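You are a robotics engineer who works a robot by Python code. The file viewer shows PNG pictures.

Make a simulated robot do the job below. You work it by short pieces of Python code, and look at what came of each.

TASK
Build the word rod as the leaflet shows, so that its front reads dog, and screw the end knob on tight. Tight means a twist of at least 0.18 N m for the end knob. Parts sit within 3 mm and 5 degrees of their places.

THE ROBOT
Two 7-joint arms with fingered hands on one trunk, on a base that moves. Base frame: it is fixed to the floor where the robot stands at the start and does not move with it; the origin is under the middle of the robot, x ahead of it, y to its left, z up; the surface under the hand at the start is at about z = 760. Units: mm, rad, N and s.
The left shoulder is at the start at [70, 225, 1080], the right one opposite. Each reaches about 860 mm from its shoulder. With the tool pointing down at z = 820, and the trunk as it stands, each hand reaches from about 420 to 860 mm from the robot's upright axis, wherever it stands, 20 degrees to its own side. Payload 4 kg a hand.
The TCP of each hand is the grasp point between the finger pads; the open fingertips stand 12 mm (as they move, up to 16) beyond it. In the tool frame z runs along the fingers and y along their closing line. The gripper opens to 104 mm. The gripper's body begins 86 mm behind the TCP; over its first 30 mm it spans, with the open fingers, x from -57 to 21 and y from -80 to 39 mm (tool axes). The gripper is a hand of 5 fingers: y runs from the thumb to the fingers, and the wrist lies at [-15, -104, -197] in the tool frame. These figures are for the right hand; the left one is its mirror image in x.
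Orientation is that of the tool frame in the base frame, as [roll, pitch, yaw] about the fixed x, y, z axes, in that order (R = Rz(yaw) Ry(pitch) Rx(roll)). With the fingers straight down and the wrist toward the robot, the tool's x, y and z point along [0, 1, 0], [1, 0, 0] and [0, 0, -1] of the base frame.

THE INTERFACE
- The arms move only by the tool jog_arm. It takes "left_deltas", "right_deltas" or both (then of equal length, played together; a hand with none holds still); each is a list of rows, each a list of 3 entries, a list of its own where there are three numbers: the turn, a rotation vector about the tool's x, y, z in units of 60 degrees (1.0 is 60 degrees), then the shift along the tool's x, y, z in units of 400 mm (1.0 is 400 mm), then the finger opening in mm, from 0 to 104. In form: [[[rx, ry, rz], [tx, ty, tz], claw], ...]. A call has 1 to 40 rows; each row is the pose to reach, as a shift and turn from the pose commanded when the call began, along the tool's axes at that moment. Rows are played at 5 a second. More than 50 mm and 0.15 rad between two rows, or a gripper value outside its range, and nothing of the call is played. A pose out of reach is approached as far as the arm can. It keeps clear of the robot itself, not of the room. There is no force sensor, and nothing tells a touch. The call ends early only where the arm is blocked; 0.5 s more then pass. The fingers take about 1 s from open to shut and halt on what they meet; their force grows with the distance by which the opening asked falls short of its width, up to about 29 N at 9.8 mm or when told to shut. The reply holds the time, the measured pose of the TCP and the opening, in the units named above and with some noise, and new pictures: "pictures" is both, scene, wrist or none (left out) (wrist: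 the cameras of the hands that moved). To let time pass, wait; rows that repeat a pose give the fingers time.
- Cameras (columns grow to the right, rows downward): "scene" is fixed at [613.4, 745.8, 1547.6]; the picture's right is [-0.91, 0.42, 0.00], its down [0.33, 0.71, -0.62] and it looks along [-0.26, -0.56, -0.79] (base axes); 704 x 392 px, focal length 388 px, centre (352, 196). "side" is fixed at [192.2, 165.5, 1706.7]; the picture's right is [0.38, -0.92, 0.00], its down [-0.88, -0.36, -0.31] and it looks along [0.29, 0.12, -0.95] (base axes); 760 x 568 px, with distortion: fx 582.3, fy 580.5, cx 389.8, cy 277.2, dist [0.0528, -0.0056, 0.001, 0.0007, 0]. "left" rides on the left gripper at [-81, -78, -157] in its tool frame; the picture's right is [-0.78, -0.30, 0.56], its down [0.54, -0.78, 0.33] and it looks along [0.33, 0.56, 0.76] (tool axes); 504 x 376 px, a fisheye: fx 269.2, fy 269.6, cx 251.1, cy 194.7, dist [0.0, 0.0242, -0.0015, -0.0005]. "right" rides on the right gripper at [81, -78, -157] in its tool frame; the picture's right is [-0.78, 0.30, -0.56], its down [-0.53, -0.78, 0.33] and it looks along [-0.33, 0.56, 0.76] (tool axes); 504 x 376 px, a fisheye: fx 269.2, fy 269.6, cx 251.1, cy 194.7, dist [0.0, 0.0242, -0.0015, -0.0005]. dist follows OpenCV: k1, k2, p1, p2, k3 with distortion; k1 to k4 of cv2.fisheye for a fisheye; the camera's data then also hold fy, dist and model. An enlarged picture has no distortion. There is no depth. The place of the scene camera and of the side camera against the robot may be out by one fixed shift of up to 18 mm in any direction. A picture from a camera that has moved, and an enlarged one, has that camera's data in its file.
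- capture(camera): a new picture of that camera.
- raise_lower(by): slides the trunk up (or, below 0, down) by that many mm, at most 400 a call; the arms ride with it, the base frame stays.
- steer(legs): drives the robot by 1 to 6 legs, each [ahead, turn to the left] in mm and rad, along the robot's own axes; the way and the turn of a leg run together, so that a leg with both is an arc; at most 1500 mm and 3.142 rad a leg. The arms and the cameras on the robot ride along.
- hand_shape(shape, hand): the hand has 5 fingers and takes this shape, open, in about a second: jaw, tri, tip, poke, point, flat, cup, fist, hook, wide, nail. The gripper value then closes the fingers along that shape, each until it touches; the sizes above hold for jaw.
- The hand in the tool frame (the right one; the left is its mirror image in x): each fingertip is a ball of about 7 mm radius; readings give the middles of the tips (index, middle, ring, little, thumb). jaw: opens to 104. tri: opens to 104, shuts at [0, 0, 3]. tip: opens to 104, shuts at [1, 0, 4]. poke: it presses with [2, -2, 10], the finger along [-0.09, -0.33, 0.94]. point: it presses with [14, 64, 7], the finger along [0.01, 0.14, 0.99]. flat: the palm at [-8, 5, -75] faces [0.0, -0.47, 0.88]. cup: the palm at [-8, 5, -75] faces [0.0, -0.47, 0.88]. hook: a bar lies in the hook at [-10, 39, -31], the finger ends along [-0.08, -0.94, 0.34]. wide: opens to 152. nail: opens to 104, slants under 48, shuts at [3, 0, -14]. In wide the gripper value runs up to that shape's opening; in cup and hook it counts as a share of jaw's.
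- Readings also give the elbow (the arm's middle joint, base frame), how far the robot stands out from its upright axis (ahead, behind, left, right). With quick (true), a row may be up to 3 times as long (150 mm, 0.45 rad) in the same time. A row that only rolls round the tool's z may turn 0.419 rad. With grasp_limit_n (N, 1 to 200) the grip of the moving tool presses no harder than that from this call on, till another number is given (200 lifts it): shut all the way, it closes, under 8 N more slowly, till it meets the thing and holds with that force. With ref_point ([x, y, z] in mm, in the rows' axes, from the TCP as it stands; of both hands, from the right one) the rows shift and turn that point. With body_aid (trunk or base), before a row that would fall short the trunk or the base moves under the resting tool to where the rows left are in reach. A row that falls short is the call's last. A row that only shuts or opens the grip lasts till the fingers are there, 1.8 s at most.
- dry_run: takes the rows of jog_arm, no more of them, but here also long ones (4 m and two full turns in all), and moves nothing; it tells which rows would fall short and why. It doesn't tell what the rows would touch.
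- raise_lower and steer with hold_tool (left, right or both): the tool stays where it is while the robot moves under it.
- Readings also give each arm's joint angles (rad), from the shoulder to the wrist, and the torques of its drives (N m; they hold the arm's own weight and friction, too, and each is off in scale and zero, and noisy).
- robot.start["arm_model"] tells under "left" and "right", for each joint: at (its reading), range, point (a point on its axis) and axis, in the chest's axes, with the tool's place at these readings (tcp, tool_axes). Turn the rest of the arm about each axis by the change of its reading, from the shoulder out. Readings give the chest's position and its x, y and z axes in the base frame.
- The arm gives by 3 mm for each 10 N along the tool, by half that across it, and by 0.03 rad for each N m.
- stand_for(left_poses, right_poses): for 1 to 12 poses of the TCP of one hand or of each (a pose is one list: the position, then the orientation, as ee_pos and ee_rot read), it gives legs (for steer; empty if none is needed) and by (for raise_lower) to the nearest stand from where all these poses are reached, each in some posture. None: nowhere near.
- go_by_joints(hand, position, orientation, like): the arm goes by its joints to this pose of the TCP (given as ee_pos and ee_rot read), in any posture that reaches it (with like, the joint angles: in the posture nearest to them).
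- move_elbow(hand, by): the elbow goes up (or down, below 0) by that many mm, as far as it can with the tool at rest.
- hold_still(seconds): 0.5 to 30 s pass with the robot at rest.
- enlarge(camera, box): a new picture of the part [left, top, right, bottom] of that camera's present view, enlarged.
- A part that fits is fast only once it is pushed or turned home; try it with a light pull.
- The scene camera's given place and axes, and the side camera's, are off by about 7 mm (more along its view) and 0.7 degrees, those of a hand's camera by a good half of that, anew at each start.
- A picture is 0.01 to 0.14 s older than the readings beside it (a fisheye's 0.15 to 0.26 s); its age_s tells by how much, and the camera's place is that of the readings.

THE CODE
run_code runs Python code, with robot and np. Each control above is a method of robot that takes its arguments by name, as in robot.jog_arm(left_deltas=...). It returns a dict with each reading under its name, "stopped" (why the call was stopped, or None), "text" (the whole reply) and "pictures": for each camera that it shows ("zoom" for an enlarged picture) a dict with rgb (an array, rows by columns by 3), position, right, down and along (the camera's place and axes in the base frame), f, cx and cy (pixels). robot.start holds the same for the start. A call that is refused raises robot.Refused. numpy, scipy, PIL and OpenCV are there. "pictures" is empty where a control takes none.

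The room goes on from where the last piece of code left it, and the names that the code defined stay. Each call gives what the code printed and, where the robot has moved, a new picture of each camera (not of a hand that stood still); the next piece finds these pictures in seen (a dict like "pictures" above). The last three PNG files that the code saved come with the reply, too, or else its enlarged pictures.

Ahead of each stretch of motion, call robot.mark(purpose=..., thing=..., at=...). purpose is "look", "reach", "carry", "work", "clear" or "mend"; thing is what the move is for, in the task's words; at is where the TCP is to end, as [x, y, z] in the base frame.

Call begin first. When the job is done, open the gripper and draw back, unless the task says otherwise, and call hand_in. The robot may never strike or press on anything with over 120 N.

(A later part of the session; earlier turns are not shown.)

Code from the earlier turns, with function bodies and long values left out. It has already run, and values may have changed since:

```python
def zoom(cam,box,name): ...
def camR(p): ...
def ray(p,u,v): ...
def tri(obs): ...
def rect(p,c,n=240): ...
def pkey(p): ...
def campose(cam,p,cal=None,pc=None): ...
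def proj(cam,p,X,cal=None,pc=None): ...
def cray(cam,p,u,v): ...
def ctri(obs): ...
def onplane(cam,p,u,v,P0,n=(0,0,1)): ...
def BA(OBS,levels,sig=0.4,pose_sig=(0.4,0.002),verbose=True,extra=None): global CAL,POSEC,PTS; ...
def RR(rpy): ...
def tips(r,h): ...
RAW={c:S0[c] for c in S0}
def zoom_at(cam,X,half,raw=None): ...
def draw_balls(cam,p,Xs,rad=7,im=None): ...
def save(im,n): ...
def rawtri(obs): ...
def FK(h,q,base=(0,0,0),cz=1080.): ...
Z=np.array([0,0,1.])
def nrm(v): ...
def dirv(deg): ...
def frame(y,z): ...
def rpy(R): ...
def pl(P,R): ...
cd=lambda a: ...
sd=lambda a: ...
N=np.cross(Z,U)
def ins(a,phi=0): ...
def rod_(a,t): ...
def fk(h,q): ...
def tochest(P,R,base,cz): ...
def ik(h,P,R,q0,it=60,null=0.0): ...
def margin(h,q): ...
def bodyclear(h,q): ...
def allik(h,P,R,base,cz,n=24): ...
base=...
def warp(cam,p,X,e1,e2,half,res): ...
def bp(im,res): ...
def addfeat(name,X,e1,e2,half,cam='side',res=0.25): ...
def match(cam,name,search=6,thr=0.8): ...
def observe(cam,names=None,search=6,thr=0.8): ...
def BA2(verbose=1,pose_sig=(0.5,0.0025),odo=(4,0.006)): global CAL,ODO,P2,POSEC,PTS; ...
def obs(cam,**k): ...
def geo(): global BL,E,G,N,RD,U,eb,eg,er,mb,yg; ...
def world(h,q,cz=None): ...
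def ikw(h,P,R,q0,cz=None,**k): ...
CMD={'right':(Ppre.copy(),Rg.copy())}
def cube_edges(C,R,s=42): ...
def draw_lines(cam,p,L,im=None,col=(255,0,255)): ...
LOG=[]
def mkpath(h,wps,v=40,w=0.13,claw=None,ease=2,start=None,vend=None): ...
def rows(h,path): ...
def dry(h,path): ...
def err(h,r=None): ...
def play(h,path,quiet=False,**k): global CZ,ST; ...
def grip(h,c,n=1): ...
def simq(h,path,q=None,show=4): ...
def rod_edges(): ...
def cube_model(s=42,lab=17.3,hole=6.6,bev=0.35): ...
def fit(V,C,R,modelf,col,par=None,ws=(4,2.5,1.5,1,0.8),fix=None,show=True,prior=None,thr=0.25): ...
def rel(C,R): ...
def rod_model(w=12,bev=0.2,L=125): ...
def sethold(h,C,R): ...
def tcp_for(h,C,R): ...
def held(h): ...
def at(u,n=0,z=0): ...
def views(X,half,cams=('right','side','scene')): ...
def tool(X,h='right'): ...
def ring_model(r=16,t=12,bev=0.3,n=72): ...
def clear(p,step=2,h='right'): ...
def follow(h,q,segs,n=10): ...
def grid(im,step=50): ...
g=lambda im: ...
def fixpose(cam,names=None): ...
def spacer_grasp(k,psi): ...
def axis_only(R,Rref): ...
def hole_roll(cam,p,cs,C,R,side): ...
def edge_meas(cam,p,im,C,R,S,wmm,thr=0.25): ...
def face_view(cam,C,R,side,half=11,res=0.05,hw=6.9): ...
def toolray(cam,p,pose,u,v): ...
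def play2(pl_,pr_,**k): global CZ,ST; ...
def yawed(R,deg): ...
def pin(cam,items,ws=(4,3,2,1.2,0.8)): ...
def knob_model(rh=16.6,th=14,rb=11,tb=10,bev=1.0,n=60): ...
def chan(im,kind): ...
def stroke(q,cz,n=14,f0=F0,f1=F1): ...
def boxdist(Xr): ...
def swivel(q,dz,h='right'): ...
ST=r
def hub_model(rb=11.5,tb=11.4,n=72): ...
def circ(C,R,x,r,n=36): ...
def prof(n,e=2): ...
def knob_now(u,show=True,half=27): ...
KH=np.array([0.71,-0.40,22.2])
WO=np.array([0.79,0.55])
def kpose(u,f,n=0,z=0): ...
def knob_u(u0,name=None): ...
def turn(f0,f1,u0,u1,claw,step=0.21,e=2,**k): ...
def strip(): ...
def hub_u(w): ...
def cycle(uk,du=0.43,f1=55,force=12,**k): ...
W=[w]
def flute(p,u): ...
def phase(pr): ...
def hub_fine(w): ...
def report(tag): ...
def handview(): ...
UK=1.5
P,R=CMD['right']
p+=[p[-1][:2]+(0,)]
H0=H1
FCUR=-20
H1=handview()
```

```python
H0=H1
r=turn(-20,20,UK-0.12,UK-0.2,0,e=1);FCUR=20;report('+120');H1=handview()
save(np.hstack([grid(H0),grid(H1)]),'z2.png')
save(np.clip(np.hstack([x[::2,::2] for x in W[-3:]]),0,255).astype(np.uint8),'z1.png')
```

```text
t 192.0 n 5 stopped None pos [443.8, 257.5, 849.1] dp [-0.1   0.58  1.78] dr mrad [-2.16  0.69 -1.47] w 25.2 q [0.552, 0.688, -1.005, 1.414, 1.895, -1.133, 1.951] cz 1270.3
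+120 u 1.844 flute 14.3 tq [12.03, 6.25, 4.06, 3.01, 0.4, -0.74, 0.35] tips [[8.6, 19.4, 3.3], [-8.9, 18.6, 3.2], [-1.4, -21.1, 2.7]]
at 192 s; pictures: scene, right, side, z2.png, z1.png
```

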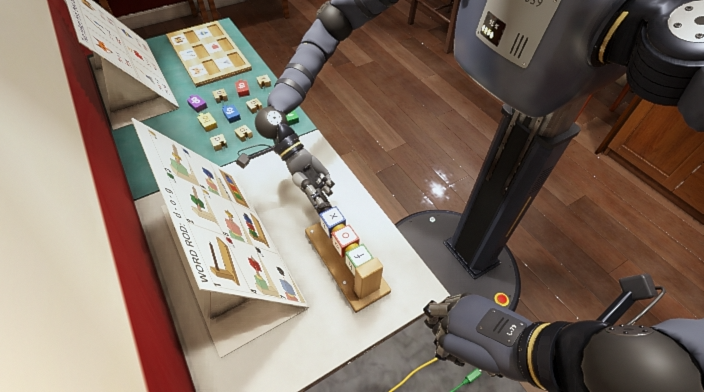

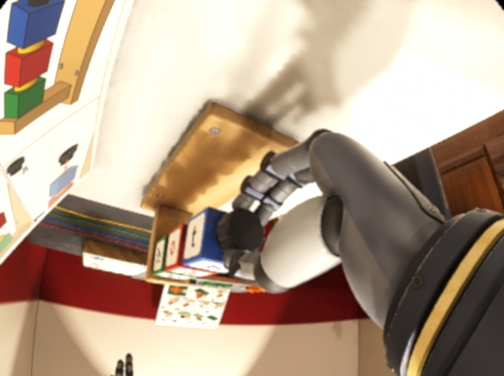

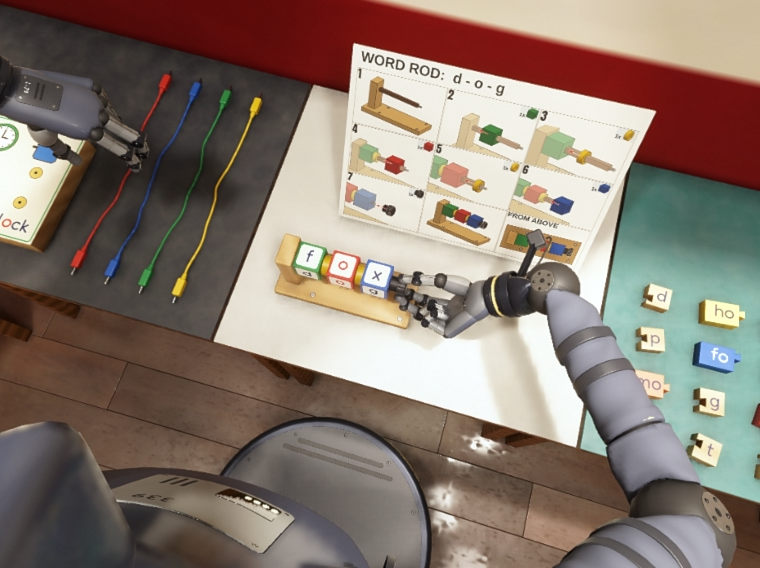

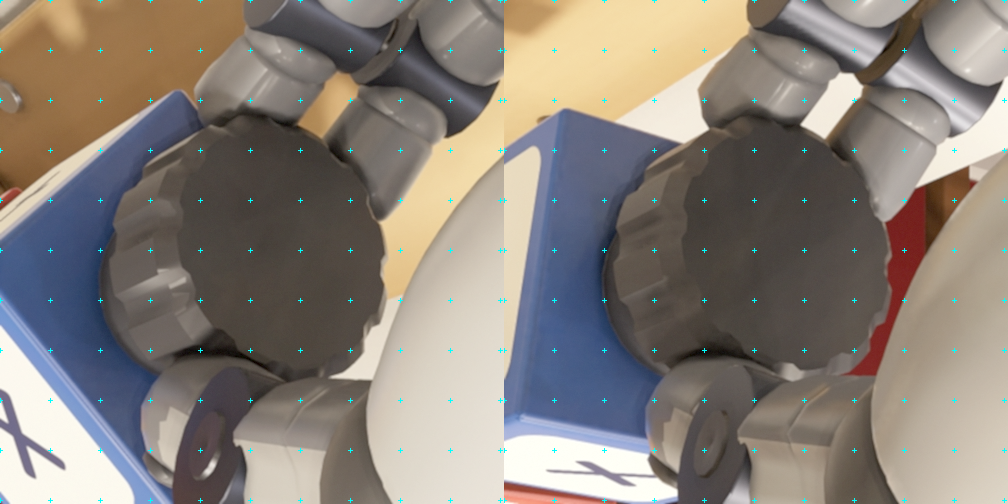

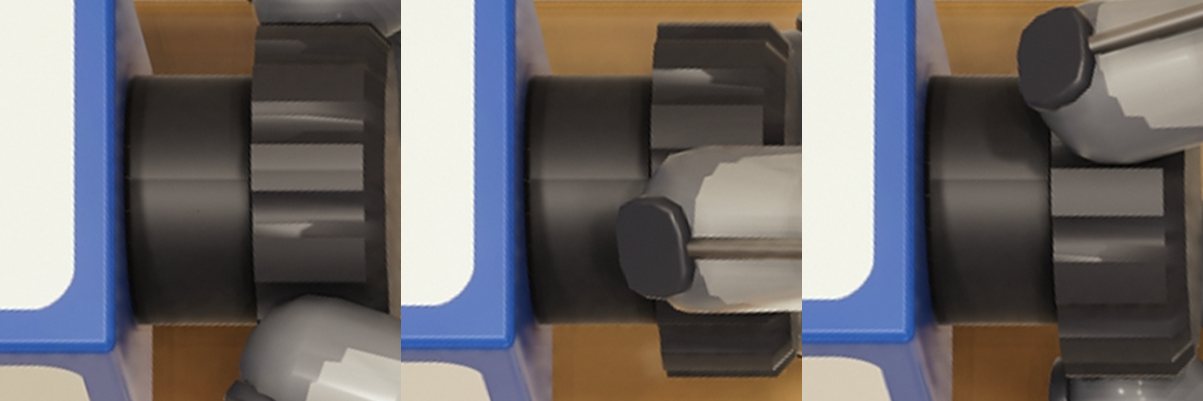

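```python
import inspect
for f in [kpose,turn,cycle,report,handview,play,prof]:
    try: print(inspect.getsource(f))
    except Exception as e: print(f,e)
print(FCUR,UK)
print(ST['text'])
```

```text
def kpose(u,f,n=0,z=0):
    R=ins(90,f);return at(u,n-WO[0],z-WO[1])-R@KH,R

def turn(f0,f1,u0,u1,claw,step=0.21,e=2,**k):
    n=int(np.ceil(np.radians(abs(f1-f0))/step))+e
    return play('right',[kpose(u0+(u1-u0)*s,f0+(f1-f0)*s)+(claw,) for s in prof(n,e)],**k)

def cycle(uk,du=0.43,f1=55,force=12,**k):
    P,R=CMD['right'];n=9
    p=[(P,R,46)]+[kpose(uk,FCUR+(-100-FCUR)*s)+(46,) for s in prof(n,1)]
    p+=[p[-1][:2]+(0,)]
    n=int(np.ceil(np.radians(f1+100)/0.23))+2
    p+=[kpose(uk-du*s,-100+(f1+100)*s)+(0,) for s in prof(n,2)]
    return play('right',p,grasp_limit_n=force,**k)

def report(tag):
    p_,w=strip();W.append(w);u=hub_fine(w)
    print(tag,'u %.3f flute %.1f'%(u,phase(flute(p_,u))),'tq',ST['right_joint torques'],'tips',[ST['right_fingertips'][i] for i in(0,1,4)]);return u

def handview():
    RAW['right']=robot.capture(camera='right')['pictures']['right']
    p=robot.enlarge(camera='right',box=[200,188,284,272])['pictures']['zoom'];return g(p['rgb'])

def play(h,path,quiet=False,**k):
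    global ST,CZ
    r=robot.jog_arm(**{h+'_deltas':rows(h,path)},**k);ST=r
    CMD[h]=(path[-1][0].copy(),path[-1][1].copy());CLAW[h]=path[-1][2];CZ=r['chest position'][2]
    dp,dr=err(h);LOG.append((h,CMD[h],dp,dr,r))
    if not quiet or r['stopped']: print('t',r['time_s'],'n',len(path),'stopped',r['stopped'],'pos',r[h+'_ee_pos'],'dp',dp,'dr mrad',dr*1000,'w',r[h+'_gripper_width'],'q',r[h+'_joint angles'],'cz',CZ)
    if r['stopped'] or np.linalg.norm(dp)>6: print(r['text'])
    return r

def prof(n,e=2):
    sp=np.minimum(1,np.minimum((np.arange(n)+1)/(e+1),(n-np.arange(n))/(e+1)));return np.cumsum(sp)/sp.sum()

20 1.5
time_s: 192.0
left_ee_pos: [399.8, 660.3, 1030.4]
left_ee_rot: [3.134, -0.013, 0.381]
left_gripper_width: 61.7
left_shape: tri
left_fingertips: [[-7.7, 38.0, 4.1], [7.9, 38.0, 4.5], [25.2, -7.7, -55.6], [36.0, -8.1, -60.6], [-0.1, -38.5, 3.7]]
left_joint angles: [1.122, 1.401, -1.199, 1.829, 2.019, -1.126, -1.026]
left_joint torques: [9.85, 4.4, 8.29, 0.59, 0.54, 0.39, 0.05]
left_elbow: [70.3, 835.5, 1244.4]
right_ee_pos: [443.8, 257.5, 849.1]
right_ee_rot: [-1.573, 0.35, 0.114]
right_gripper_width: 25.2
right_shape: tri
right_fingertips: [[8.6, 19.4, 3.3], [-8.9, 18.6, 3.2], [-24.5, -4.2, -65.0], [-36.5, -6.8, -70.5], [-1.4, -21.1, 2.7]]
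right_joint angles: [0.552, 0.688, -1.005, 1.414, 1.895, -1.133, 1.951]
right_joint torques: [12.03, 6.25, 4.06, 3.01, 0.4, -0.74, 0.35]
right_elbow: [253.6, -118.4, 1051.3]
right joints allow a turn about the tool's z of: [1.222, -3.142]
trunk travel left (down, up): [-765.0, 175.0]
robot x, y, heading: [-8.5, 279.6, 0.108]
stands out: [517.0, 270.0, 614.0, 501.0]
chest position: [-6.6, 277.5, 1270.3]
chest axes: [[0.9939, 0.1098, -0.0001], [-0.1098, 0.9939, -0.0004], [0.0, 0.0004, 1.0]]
at 192 s; pictures: none, as the robot has not moved
```

```python
robot.mark(purpose='work',thing='end knob',at=[float(x) for x in kpose(1.25,55)[0]])
H0=handview()
r=turn(20,55,1.3,1.25,0,e=1,grasp_limit_n=15);FCUR=55;UK=1.25
H1=handview()
report('55')
print(H0.shape)
save(np.hstack([H0,H1]),'z1.png')
save(np.vstack(W[-4:]),'z2.png')
```

```text
t 193.2 n 4 stopped None pos [444.6, 256.8, 848.2] dp [ 0.63 -0.18  0.4 ] dr mrad [-1.26 -0.08 -2.42] w 25.0 q [0.677, 0.517, -1.052, 1.033, 2.11, -1.548, 2.238] cz 1270.3
55 u 1.313 flute 15.7 tq [14.31, 3.5, 3.8, 4.64, 0.95, -0.96, 0.23] tips [[8.6, 19.4, 3.3], [-8.7, 19.2, 3.3], [-3.2, -20.7, 2.6]]
(504, 504, 3)
Traceback (most recent call last):
  File "code94", line 8, in <module>
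    save(np.vstack(W[-4:]),'z2.png')
    ~~~~^^^^^^^^^^^^^^^^^^^^^^^^^^^^
  File "code12", line 19, in save
    def save(im,n): Image.fromarray(im).save(n)
                    ~~~~~~~~~~~~~~~^^^^
TypeError: Cannot handle this data type: (1, 1, 3), <f4
at 193 s; pictures: scene, right, side, z1.png
```

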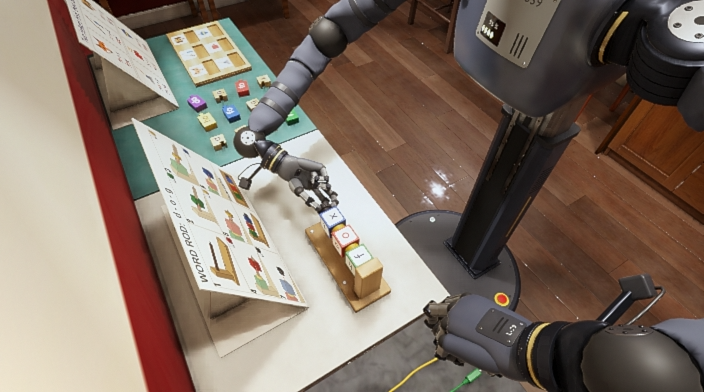

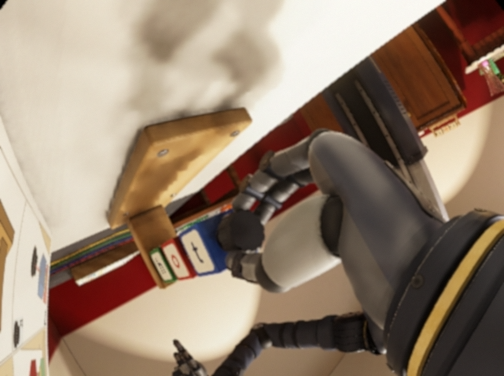

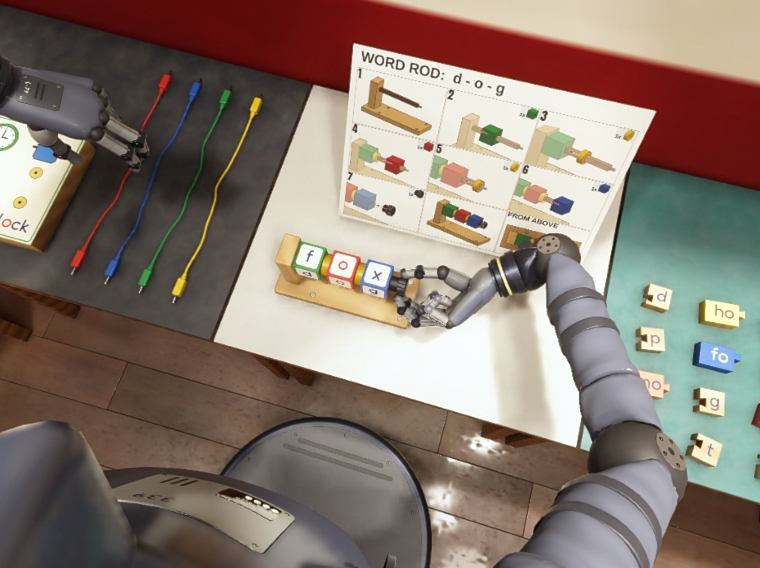

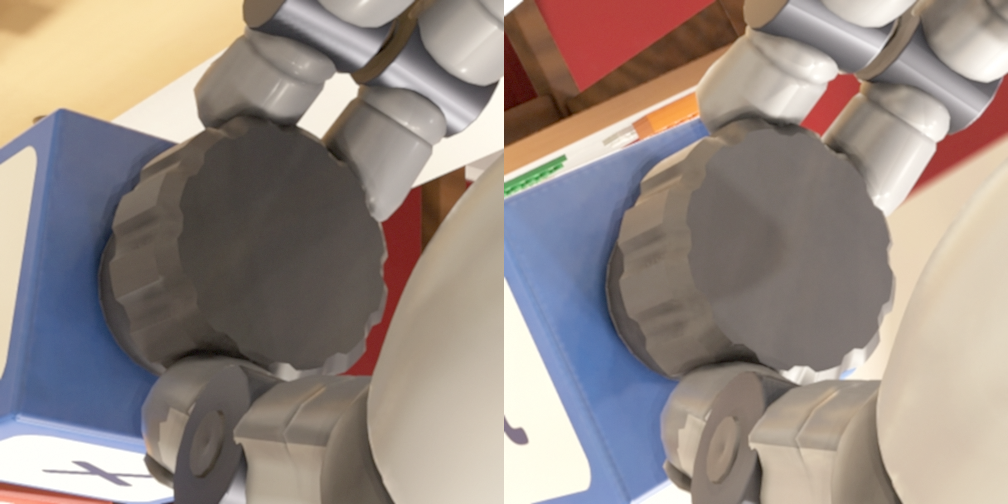

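```python
print([w.shape for w in W[-5:]],len(W))
save(np.clip(np.vstack(W[-4:]),0,255).astype(np.uint8),'z2.png')
import cv2
a=cv2.resize(H0[90:400,90:410],None,fx=2.2,fy=2.2,interpolation=cv2.INTER_CUBIC);b=cv2.resize(H1[90:400,90:410],None,fx=2.2,fy=2.2,interpolation=cv2.INTER_CUBIC)
save(np.hstack([a,b]),'z1.png')
```

```text
[(801, 801, 3), (801, 801, 3), (801, 801, 3), (801, 801, 3), (801, 801, 3)] 17
at 193 s; pictures: z1.png
```

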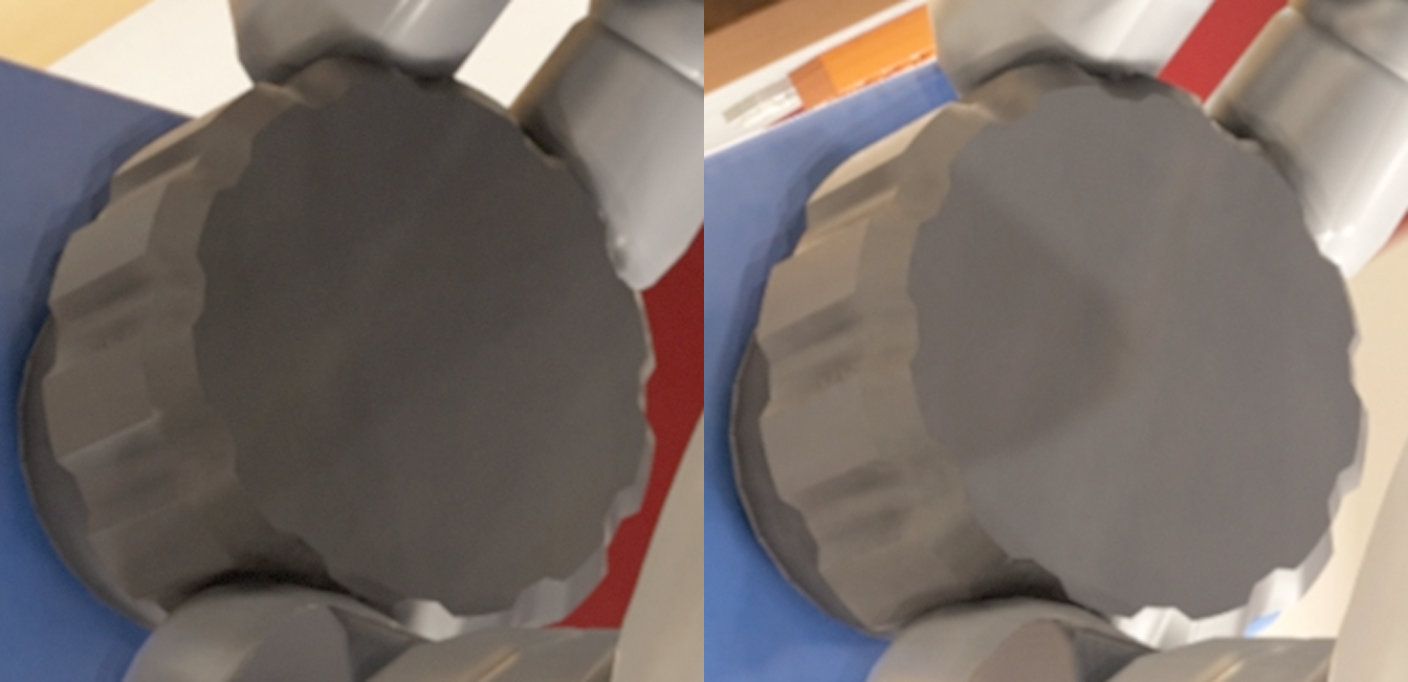

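```python
def enh(H):
    a=H[110:380,170:400].astype(np.float32).mean(2)
    from scipy.ndimage import gaussian_filter
    b=gaussian_filter(a,1.5)-gaussian_filter(a,14)
    return cv2.resize(np.clip(128+b*45,0,255).astype(np.uint8),None,fx=3,fy=3,interpolation=cv2.INTER_CUBIC)
save(np.hstack([enh(H0),enh(H1)]),'z1.png')
def gg(w):
    return np.clip(255*(np.clip(w,0,255)/255)**0.6,0,255).astype(np.uint8)
save(np.hstack([cv2.resize(gg(w),None,fx=.5,fy=.5,interpolation=cv2.INTER_AREA) for w in W[-4:]]),'z2.png')
for l in LOG[-8:]:
    r=l[-1];print(r['time_s'],r['right_joint angles'][-1],r['right_joint torques'],l[3]*1000,[r['right_fingertips'][i] for i in (0,1,4)])
```

```text
180.2 1.644 [11.06, 6.55, 5.81, 3.55, 0.53, 0.19, 0.1] [-3.94 -1.93 -1.96] [[8.8, 20.2, 4.0], [-10.0, 17.8, 3.5], [-2.2, -20.8, 2.6]]
181.6 1.97 [12.9, 5.41, 5.68, 3.68, 0.94, -0.09, 0.16] [ 0.38  3.09 -1.53] [[8.8, 20.2, 4.0], [-10.0, 17.8, 3.5], [-2.2, -20.8, 2.6]]
182.8 2.243 [14.68, 3.73, 4.53, 3.49, 0.75, -0.4, 0.14] [-2.29 -1.2  -0.78] [[8.8, 20.2, 4.0], [-10.0, 17.8, 3.5], [-2.2, -20.8, 2.6]]
188.0 -0.681 [7.37, 2.06, 1.15, 6.97, 1.02, -0.72, -0.04] [ 3.55  3.21 -1.09] [[8.7, 19.6, 4.2], [-9.8, 19.0, 3.5], [0.0, -21.2, 3.6]]
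189.3 0.26 [7.45, 5.66, 2.79, 5.72, 0.31, -0.08, 0.08] [ 2.49 -0.26 -3.97] [[8.6, 19.4, 3.3], [-8.9, 18.6, 3.2], [-1.4, -21.1, 2.7]]
190.7 1.492 [10.21, 6.28, 4.3, 3.74, 0.38, -0.08, 0.02] [-2.06 -0.18  1.02] [[8.6, 19.4, 3.3], [-8.9, 18.6, 3.2], [-1.4, -21.1, 2.7]]
192.0 1.951 [12.03, 6.25, 4.06, 3.01, 0.4, -0.74, 0.35] [-2.16  0.69 -1.47] [[8.6, 19.4, 3.3], [-8.9, 18.6, 3.2], [-1.4, -21.1, 2.7]]
193.2 2.238 [14.31, 3.5, 3.8, 4.64, 0.95, -0.96, 0.23] [-1.26 -0.08 -2.42] [[8.6, 19.4, 3.3], [-8.7, 19.2, 3.3], [-3.2, -20.7, 2.6]]
at 193 s; pictures: z1.png, z2.png
```

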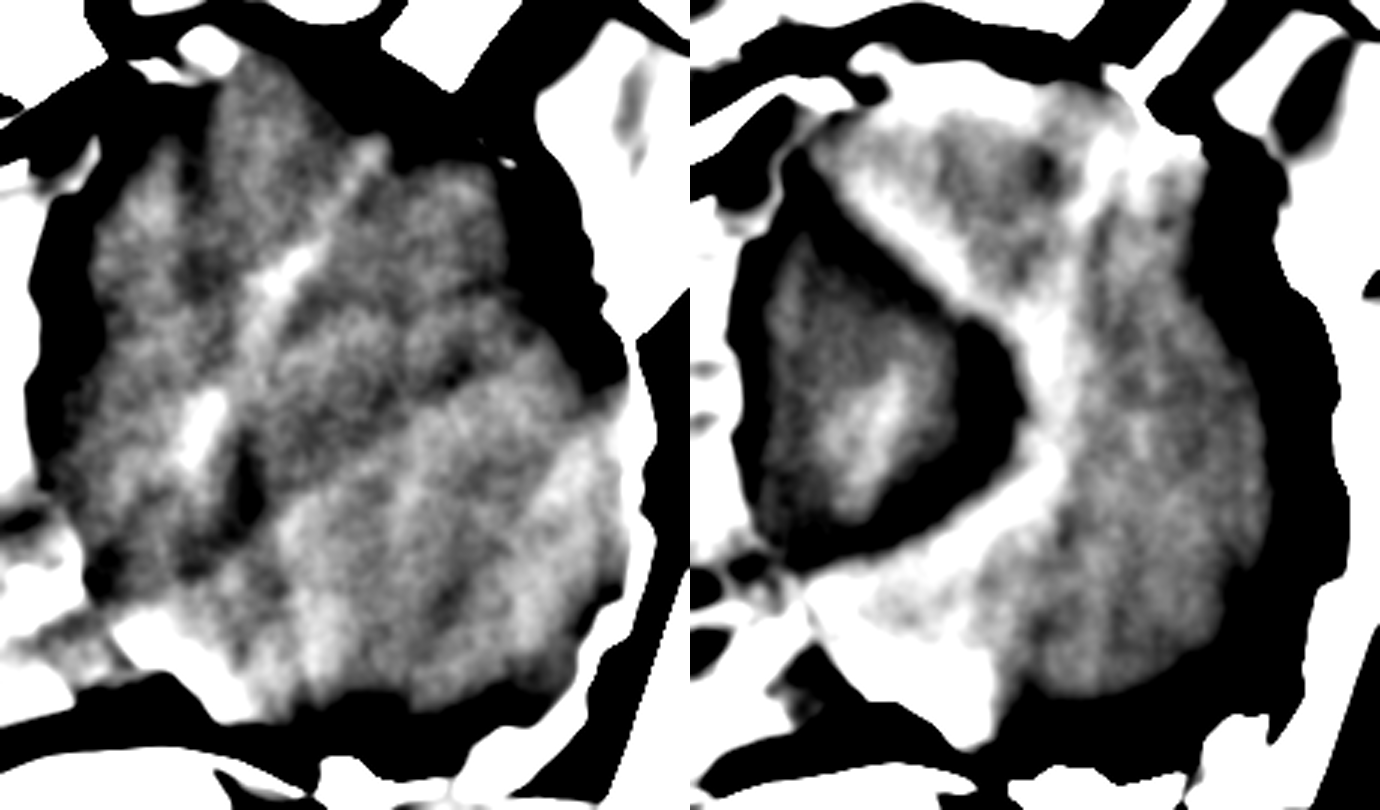

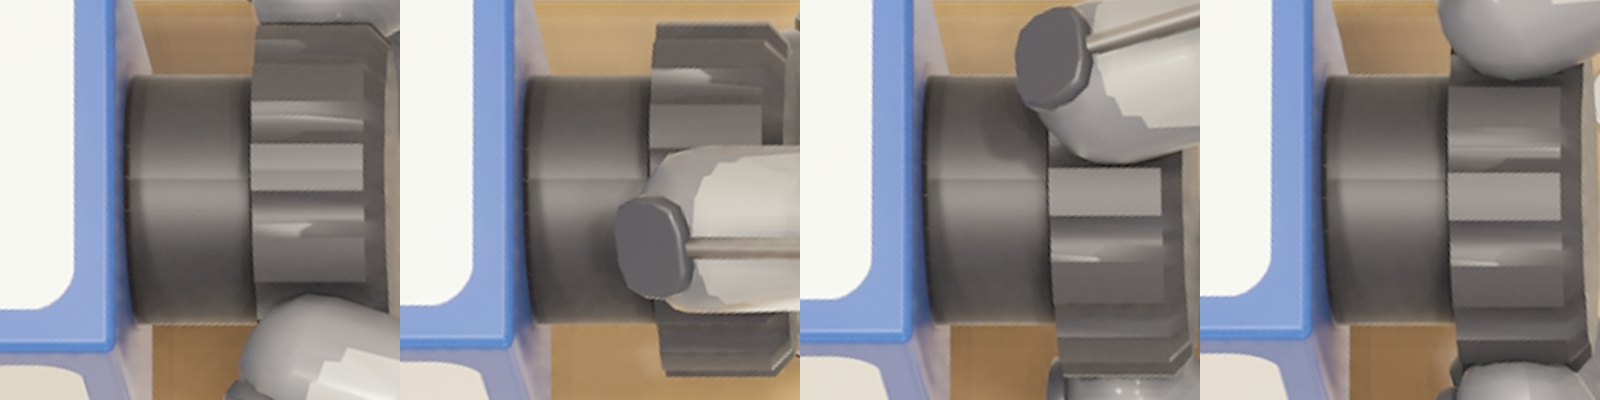

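```python
RAW['right']=robot.capture(camera='right')['pictures']['right']
pz=robot.enlarge(camera='right',box=[200,188,284,272])['pictures']['zoom']
print({k:(v if k!='rgb' else v.shape) for k,v in pz.items()})
print(KH, WO)
print(robot.start['arm_model']['right'])
```

```text
{'position': array([574.1, 115.2, 827.8]), 'right': array([-0.62, -0.63,  0.47]), 'down': array([0.29, 0.37, 0.88]), 'along': array([-0.73,  0.68, -0.05]), 'f': 1555.3, 'cx': 307.5, 'cy': 39.3, 'age_s': 0.183, 'rgb': (504, 504, 3)}
[ 0.71 -0.4  22.2 ] [0.79 0.55]
{'at': [1.97362, 0.17453, -1.24599, 1.54444, -1.82631, 1.83801, -1.84516], 'range': [[-1.15192, 2.96706], [-0.40143, 2.56563], [-2.56563, 2.56563], [0.03491, 2.51327], [-2.86234, 2.86234], [-2.00713, 2.00713], [-3.00197, 3.00197]], 'point': [[69.8, -155.2, 0.0], [69.8, -225.2, 0.0], [159.5, -242.4, 38.3], [369.3, -263.9, 134.6], [392.4, -175.8, 178.7], [403.0, 19.9, 256.4], [436.1, 19.9, 212.4]], 'axis': [[0.0, -1.0, -0.0002], [0.3921, 0.0002, -0.9199], [0.9059, -0.1738, 0.3861], [-0.4226, -0.3145, 0.85], [0.0502, 0.9283, 0.3684], [-0.7687, 0.2714, -0.5792], [0.6018, 0.0, -0.7987]], 'slides': [False, False, False, False, False, False, False], 'tcp': [507.4, 34.9, 59.1], 'tool_axes': [[0.0004, 1.0, 0.0003], [1.0, -0.0004, 0.0], [0.0, 0.0003, -1.0]]}
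at 193 s; pictures: 772_zoom.png
```

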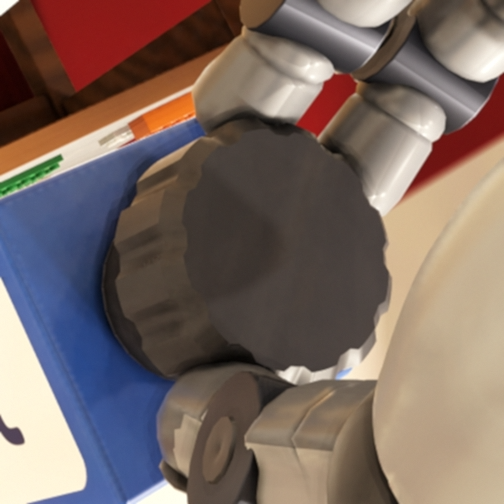

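```python
from scipy.ndimage import gaussian_filter
acc=[]
for i in range(6):
    pz=robot.enlarge(camera='right',box=[200,188,284,272])['pictures']['zoom'];acc.append(g(pz['rgb']).astype(np.float32))
Hm=np.mean(acc,0)
def face(H,uf=27.3,off=(0,0)):
    q=dict(pz);q['rgb']=H
    w,_=warp('right',q,at(uf,off[0],off[1]),N,-Z,20,0.08);return w
F0,F1=face(H0),face(Hm)
def en(F):
    a=F.mean(2);n=a.shape[0]//2;yy,xx=np.mgrid[-n:n+1,-n:n+1]*0.08;m=(np.hypot(xx,yy)<13.0).astype(np.float32)
    lo=gaussian_filter(a*m,14)/(gaussian_filter(m,14)+1e-6);b=(gaussian_filter(a*m,2)/(gaussian_filter(m,2)+1e-6)-lo)*m
    return b
im=np.vstack([np.hstack([np.clip(F0*1.5,0,255),np.clip(F1*1.5,0,255)]),np.repeat(np.hstack([np.clip(128+en(F0)*70,0,255),np.clip(128+en(F1)*70,0,255)])[...,None],3,2)]).astype(np.uint8)
save(im,'z1.png')
```

```text
at 193 s; pictures: z1.png
```

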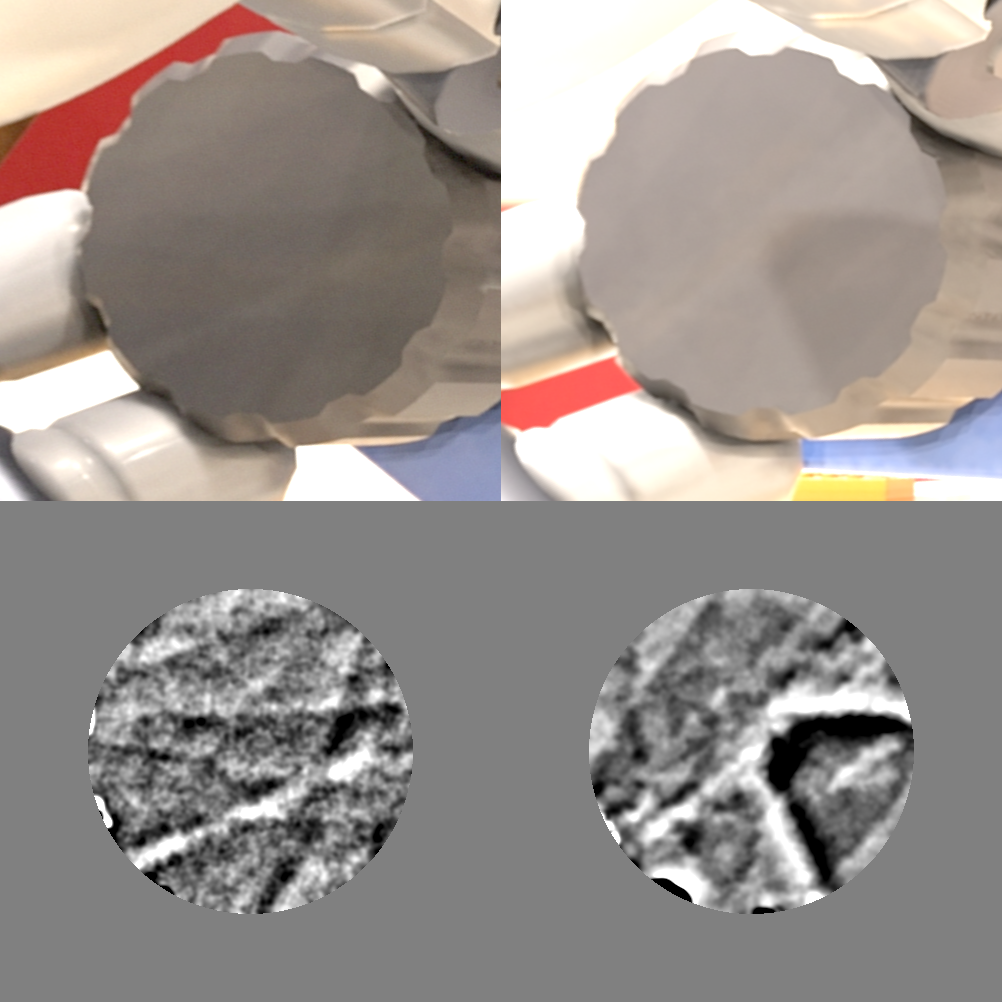

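```python
robot.mark(purpose='work',thing='end knob',at=[float(x) for x in kpose(1.25,20)[0]])
P,R=CMD['right']
p=[(P,R,46)]+[kpose(UK,FCUR+(0-FCUR)*s)+(46,) for s in prof(4,1)]
p+=[p[-1][:2]+(0,)]
p+=[kpose(UK-0.03*s,20*s)+(0,) for s in prof(3,1)]
r=play('right',p,grasp_limit_n=22);FCUR=20;UK=1.22
H2=handview();report('20')
save(np.hstack([H1,H2]),'z1.png')
save(np.hstack([cv2.resize(gg(w),None,fx=.6,fy=.6,interpolation=cv2.INTER_AREA) for w in W[-3:]]),'z2.png')
```

```text
t 197.7 n 9 stopped None pos [445.7, 258.3, 847.6] dp [1.8  1.3  0.28] dr mrad [-3.24 -6.47 -4.8 ] w 23.3 q [0.548, 0.689, -0.997, 1.421, 1.885, -1.129, 1.957] cz 1269.4
20 u 1.636 flute 20.9 tq [11.31, 5.91, 3.46, 4.55, 0.88, -1.55, 0.07] tips [[10.3, 16.6, 2.8], [-8.7, 19.2, 3.3], [-5.4, -21.3, 1.8]]
at 198 s; pictures: scene, right, side, z1.png, z2.png
```

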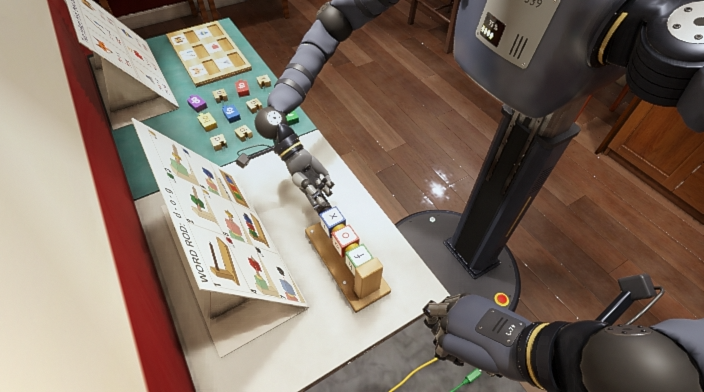

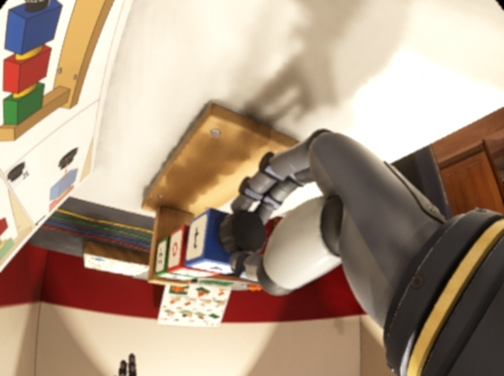

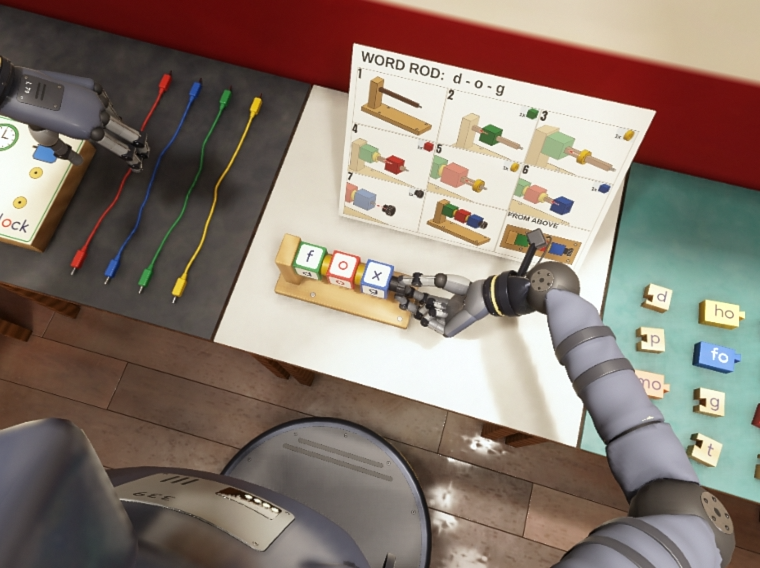

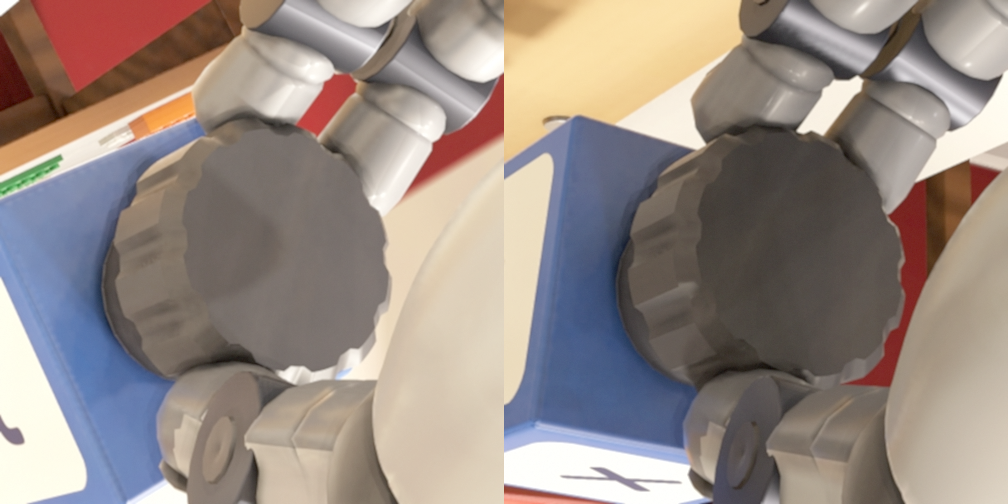

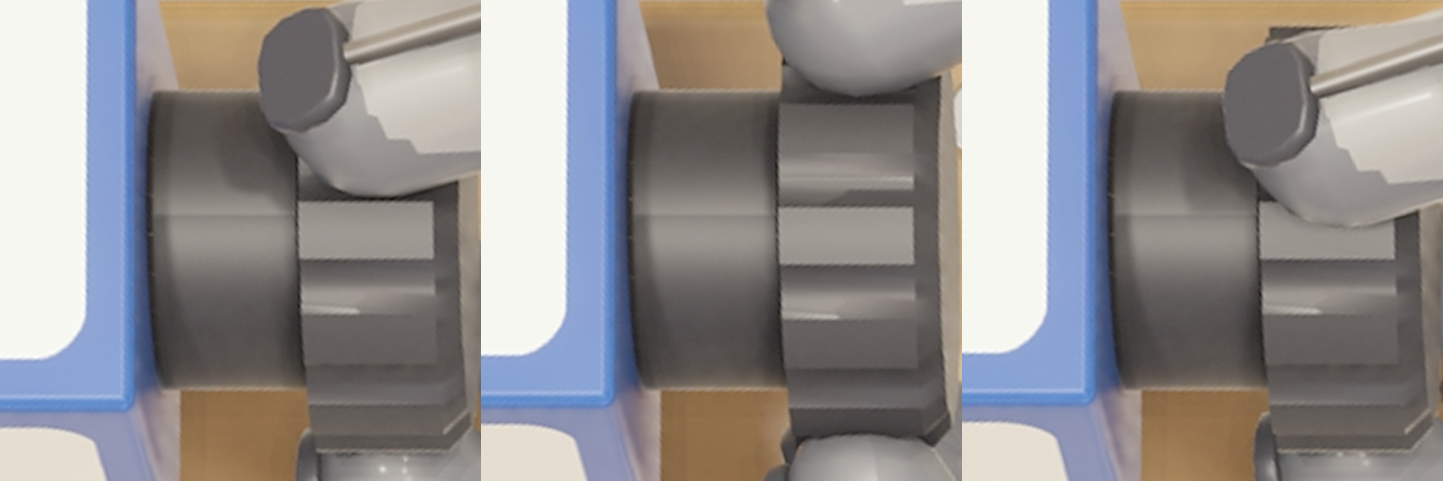

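```python
from scipy.spatial.transform import Rotation as Ro
AM=robot.start['arm_model']['right']
def jac(q):
    pts=np.array(AM['point'],float);ax=np.array(AM['axis'],float);tcp=np.array(AM['tcp'],float);T=np.array(AM['tool_axes'],float).T
    for i in range(7):
        Rm=Ro.from_rotvec(ax[i]/np.linalg.norm(ax[i])*(q[i]-AM['at'][i])).as_matrix()
        for j in range(i+1,7): pts[j]=pts[i]+Rm@(pts[j]-pts[i]);ax[j]=Rm@ax[j]
        tcp=pts[i]+Rm@(tcp-pts[i]);T=Rm@T
    J=np.array([np.r_[T.T@np.cross(ax[i],(tcp-pts[i])/1000),T.T@ax[i]] for i in range(7)])
    return J
def avg(n=12):
    rs=[robot.capture(camera='side') for i in range(n)]
    tq=np.array([r['right_joint torques'] for r in rs]);pos=np.array([r['right_ee_pos'] for r in rs]);Rm=Ro.from_euler('xyz',[r['right_ee_rot'] for r in rs])
    d=(Ro.from_matrix(CMD['right'][1]).inv()*Rm).as_rotvec()
    print('t',rs[0]['time_s'],rs[-1]['time_s'],'tq',tq.mean(0),'sd',tq.std(0));print('dp tool',CMD['right'][1].T@(pos.mean(0)-CMD['right'][0]),'dr tool',d.mean(0)*1e3,'sd',d.std(0)*1e3)
    return tq.mean(0),rs[-1]
tq,rl=avg()
J=jac(rl['right_joint angles']);print(np.round(J,3))
base=np.array([12.9, 5.41, 5.68, 3.68, 0.94, -0.09, 0.16])
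sd=np.array([1,.8,.6,.6,.2,.15,.08])
for nm,t in(('now',tq),('192',np.array([12.03, 6.25, 4.06, 3.01, 0.4, -0.74, 0.35]))):
    A=np.vstack([J/sd[:,None],np.diag([.02,.02,.02,10,10,.3])]);b=np.r_[(t-base)/sd,np.zeros(6)]
    w=np.linalg.lstsq(A,b,rcond=None)[0];print(nm,np.round(w,2),np.round(np.sqrt(np.diag(np.linalg.inv(A.T@A))),2))
```

```text
Traceback (most recent call last):
  File "code100", line 17, in <module>
    tq,rl=avg()
          ~~~^^
  File "code100", line 13, in avg
    tq=np.array([r['right_joint torques'] for r in rs]);pos=np.array([r['right_ee_pos'] for r in rs]);Rm=Ro.from_euler('xyz',[r['right_ee_rot'] for r in rs])
                 ~^^^^^^^^^^^^^^^^^^^^^^^
KeyError: 'right_joint torques'
at 198 s; pictures: none, as the robot has not moved
```

```python
sd=np.array([1,.8,.6,.6,.2,.15,.08])
def est(l,lb):
    r=l[-1];J=jac(r['right_joint angles']);t=np.array(r['right_joint torques'])-np.array(lb[-1]['right_joint torques'])
    A=np.vstack([J/sd[:,None],np.diag([.02,.02,.02,10,10,.3])]);b=np.r_[t/sd,np.zeros(6)]
    w=np.linalg.lstsq(A,b,rcond=None)[0];print(r['time_s'],lb[-1]['time_s'],'w',np.round(w,2),'+-',np.round(np.sqrt(np.diag(np.linalg.inv(A.T@A))),2),'dp tool',np.round(l[1][1].T@l[2],2),'dr',l[3]*1e3)
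    return J
L={l[-1]['time_s']:l for l in LOG}
J=est(L[197.7],L[181.6]);est(L[192.0],L[181.6]);est(L[193.2],L[182.8])
print(np.round(J,3))
for l in LOG:
    r=l[-1]
    if l[0]=='right' and r['time_s']>120: print(r['time_s'],r['right_joint angles'][-1],r['right_joint torques'],np.round(l[1][1].T@l[2],1),np.round(l[3]*1e3,1),[r['right_fingertips'][i][0] for i in (0,1,4)])
```

```text
197.7 181.6 w [-5.94  1.51 -1.82 -0.02 -0.    0.1 ] +- [0.87 1.   1.28 0.1  0.1  0.11] dp tool [ 1.73 -0.93  1.08] dr [-3.24 -6.47 -4.8 ]
192.0 181.6 w [-1.02  2.96 -1.43 -0.03 -0.    0.21] +- [0.87 1.   1.28 0.1  0.1  0.11] dp tool [-0.65 -1.66  0.58] dr [-2.16  0.69 -1.47]
193.2 182.8 w [-2.19  1.2   0.55 -0.01  0.01  0.17] +- [0.84 0.87 1.15 0.1  0.1  0.11] dp tool [ 0.02 -0.73 -0.25] dr [-1.26 -0.08 -2.42]
[[ 0.27 -0.5  -0.    0.    0.   -1.  ]
 [ 0.12  0.1  -0.56 -0.63  0.78  0.  ]
 [ 0.25 -0.41 -0.08  0.6   0.49 -0.63]
 [-0.26 -0.21  0.28  0.26 -0.87 -0.42]
 [-0.06 -0.16  0.09  0.84 -0.01  0.55]
 [ 0.2  -0.08  0.03  0.38  0.74 -0.56]
 [ 0.04  0.01 -0.01  0.    0.6   0.8 ]]
121.1 2.241 [14.04, 2.61, 4.16, 3.3, 0.78, 0.06, 0.18] [-1.   0.5 -2.4] [-3.2  1.7  5. ] [9.4, -8.2, -1.2]
128.4 2.241 [14.51, 4.25, 3.52, 2.56, 0.39, -0.14, 0.39] [-0.2 -0.6  0.7] [-7.1 -4.8  2.6] [7.9, -9.0, -1.2]
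135.8 2.244 [14.25, 5.69, 4.53, 3.2, 0.59, -0.41, 0.34] [-0.3 -0.8  0.1] [-5.6 -2.6 -0.9] [8.4, -9.0, -1.2]
143.2 2.244 [13.69, 4.35, 3.33, 2.49, 0.35, -0.55, 0.36] [-0.2 -0.9 -0.2] [-5.7  3.4  1.3] [8.4, -8.6, -0.2]
150.9 2.243 [14.09, 6.35, 3.79, 2.46, 0.36, -0.35, 0.3] [-1.9  0.3  0.1] [-8.4 -3.9  2.2] [8.4, -8.6, -1.0]
158.4 2.239 [14.13, 4.12, 3.63, 3.8, 0.81, -0.72, 0.2] [-2.3  0.2 -0.4] [-1.   3.  -0.2] [8.4, -9.6, -1.0]
165.8 2.241 [14.59, 3.33, 4.45, 3.67, 1.11, -0.65, 0.08] [-2.2  0.4 -0.5] [-3.1  0.7  1. ] [9.4, -10.7, 0.2]
173.8 2.243 [14.96, 3.1, 4.35, 3.08, 0.99, -0.19, 0.27] [-1.7 -0.3  0. ] [-0.   4.1  2.1] [8.7, -9.5, 0.2]
180.2 1.644 [11.06, 6.55, 5.81, 3.55, 0.53, 0.19, 0.1] [-0.5 -0.7  0.8] [-3.9 -1.9 -2. ] [8.8, -10.0, -2.2]
181.6 1.97 [12.9, 5.41, 5.68, 3.68, 0.94, -0.09, 0.16] [-1.  -0.4  0.2] [ 0.4  3.1 -1.5] [8.8, -10.0, -2.2]
182.8 2.243 [14.68, 3.73, 4.53, 3.49, 0.75, -0.4, 0.14] [-1.   0.   0.3] [-2.3 -1.2 -0.8] [8.8, -10.0, -2.2]
188.0 -0.681 [7.37, 2.06, 1.15, 6.97, 1.02, -0.72, -0.04] [ 0.6 -0.1 -0.2] [ 3.5  3.2 -1.1] [8.7, -9.8, 0.0]
189.3 0.26 [7.45, 5.66, 2.79, 5.72, 0.31, -0.08, 0.08] [ 0.8 -0.4  0.1] [ 2.5 -0.3 -4. ] [8.6, -8.9, -1.4]
190.7 1.492 [10.21, 6.28, 4.3, 3.74, 0.38, -0.08, 0.02] [ 0.5 -1.8  1.1] [-2.1 -0.2  1. ] [8.6, -8.9, -1.4]
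192.0 1.951 [12.03, 6.25, 4.06, 3.01, 0.4, -0.74, 0.35] [-0.6 -1.7  0.6] [-2.2  0.7 -1.5] [8.6, -8.9, -1.4]
193.2 2.238 [14.31, 3.5, 3.8, 4.64, 0.95, -0.96, 0.23] [ 0.  -0.7 -0.3] [-1.3 -0.1 -2.4] [8.6, -8.7, -3.2]
197.7 1.957 [11.31, 5.91, 3.46, 4.55, 0.88, -1.55, 0.07] [ 1.7 -0.9  1.1] [-3.2 -6.5 -4.8] [10.3, -8.7, -5.4]
at 198 s; pictures: none, as the robot has not moved
```

```python
robot.mark(purpose='work',thing='end knob',at=[float(x) for x in kpose(1.2,42)[0]])
r=turn(20,42,1.22,1.2,0,e=1,grasp_limit_n=28);FCUR=42;UK=1.2
H3=handview();report('42')
L={l[-1]['time_s']:l for l in LOG}
est(LOG[-1],L[181.6]);est(LOG[-1],L[182.8])
save(np.hstack([H2,H3]),'z1.png')
save(np.hstack([cv2.resize(gg(w),None,fx=.6,fy=.6,interpolation=cv2.INTER_AREA) for w in W[-3:]]),'z2.png')
```

```text
Traceback (most recent call last):
  File "code102", line 1, in <module>
    robot.mark(purpose='work',thing='end knob',at=[float(x) for x in kpose(1.2,42)[0]])
                                                                     ~~~~~^^^^^^^^
  File "code82", line 4, in kpose
    R=ins(90,f);return at(u,n-WO[0],z-WO[1])-R@KH,R
  File "code15", line 14, in ins
    R=frame(-Z,cd(a)*N-sd(a)*U)
                       ~~^^^
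TypeError: 'numpy.ndarray' object is not callable
at 198 s; pictures: none, as the robot has not moved
```

```python
SDW=sd.copy()
sd=lambda a:np.sin(np.radians(a))
def est(l,lb):
    r=l[-1];J=jac(r['right_joint angles']);t=np.array(r['right_joint torques'])-np.array(lb[-1]['right_joint torques'])
    A=np.vstack([J/SDW[:,None],np.diag([.02,.02,.02,10,10,.3])]);b=np.r_[t/SDW,np.zeros(6)]
    w=np.linalg.lstsq(A,b,rcond=None)[0];print(r['time_s'],lb[-1]['time_s'],'w',np.round(w,2),'dp tool',np.round(l[1][1].T@l[2],2),'dr tool',np.round(l[1][1].T@l[3]*1e3,1))
P1,R1=kpose(1.22,20);print(P1-CMD['right'][0],np.abs(R1-CMD['right'][1]).max())
print(rows('right',[kpose(1.2,42)+(0,)]))
```

```text
[0. 0. 0.] 0.0
[[[-3.0331383536289657e-17, -7.771015042411591e-19, 0.36666666666666664], [-0.0002453579352717611, -0.000737742848746397, 4.999999999997711e-05], 0.0]]
at 198 s; pictures: none, as the robot has not moved
```

```python
robot.mark(purpose='work',thing='end knob',at=[float(x) for x in kpose(1.2,42)[0]])
r=turn(20,42,1.22,1.2,0,e=1,grasp_limit_n=28);FCUR=42;UK=1.2
H3=handview();report('42')
L={l[-1]['time_s']:l for l in LOG}
est(LOG[-1],L[181.6]);est(LOG[-1],L[182.8])
save(np.hstack([H2,H3]),'z1.png')
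save(np.hstack([cv2.resize(gg(w),None,fx=.6,fy=.6,interpolation=cv2.INTER_AREA) for w in W[-3:]]),'z2.png')
```

```text
t 198.8 n 3 stopped None pos [445.2, 258.3, 847.4] dp [ 1.3   1.28 -0.23] dr mrad [  1.12 -10.98  -1.09] w 22.3 q [0.644, 0.597, -1.056, 1.199, 2.044, -1.377, 2.124] cz 1271.2
42 u 1.316 flute 9.9 tq [12.39, 4.29, 3.55, 4.2, 1.14, -1.76, 0.26] tips [[9.6, 17.0, 2.6], [-10.1, 18.3, 3.4], [-5.4, -21.3, 1.8]]
198.8 181.6 w [-5.72  2.8  -0.63 -0.03 -0.01  0.34] dp tool [ 1.22 -0.79  1.12] dr tool [  0.6   0.9 -11. ]
198.8 182.8 w [-5.17  1.42 -1.93  0.02 -0.    0.35] dp tool [ 1.22 -0.79  1.12] dr tool [  0.6   0.9 -11. ]
at 199 s; pictures: scene, right, side, z1.png, z2.png
```

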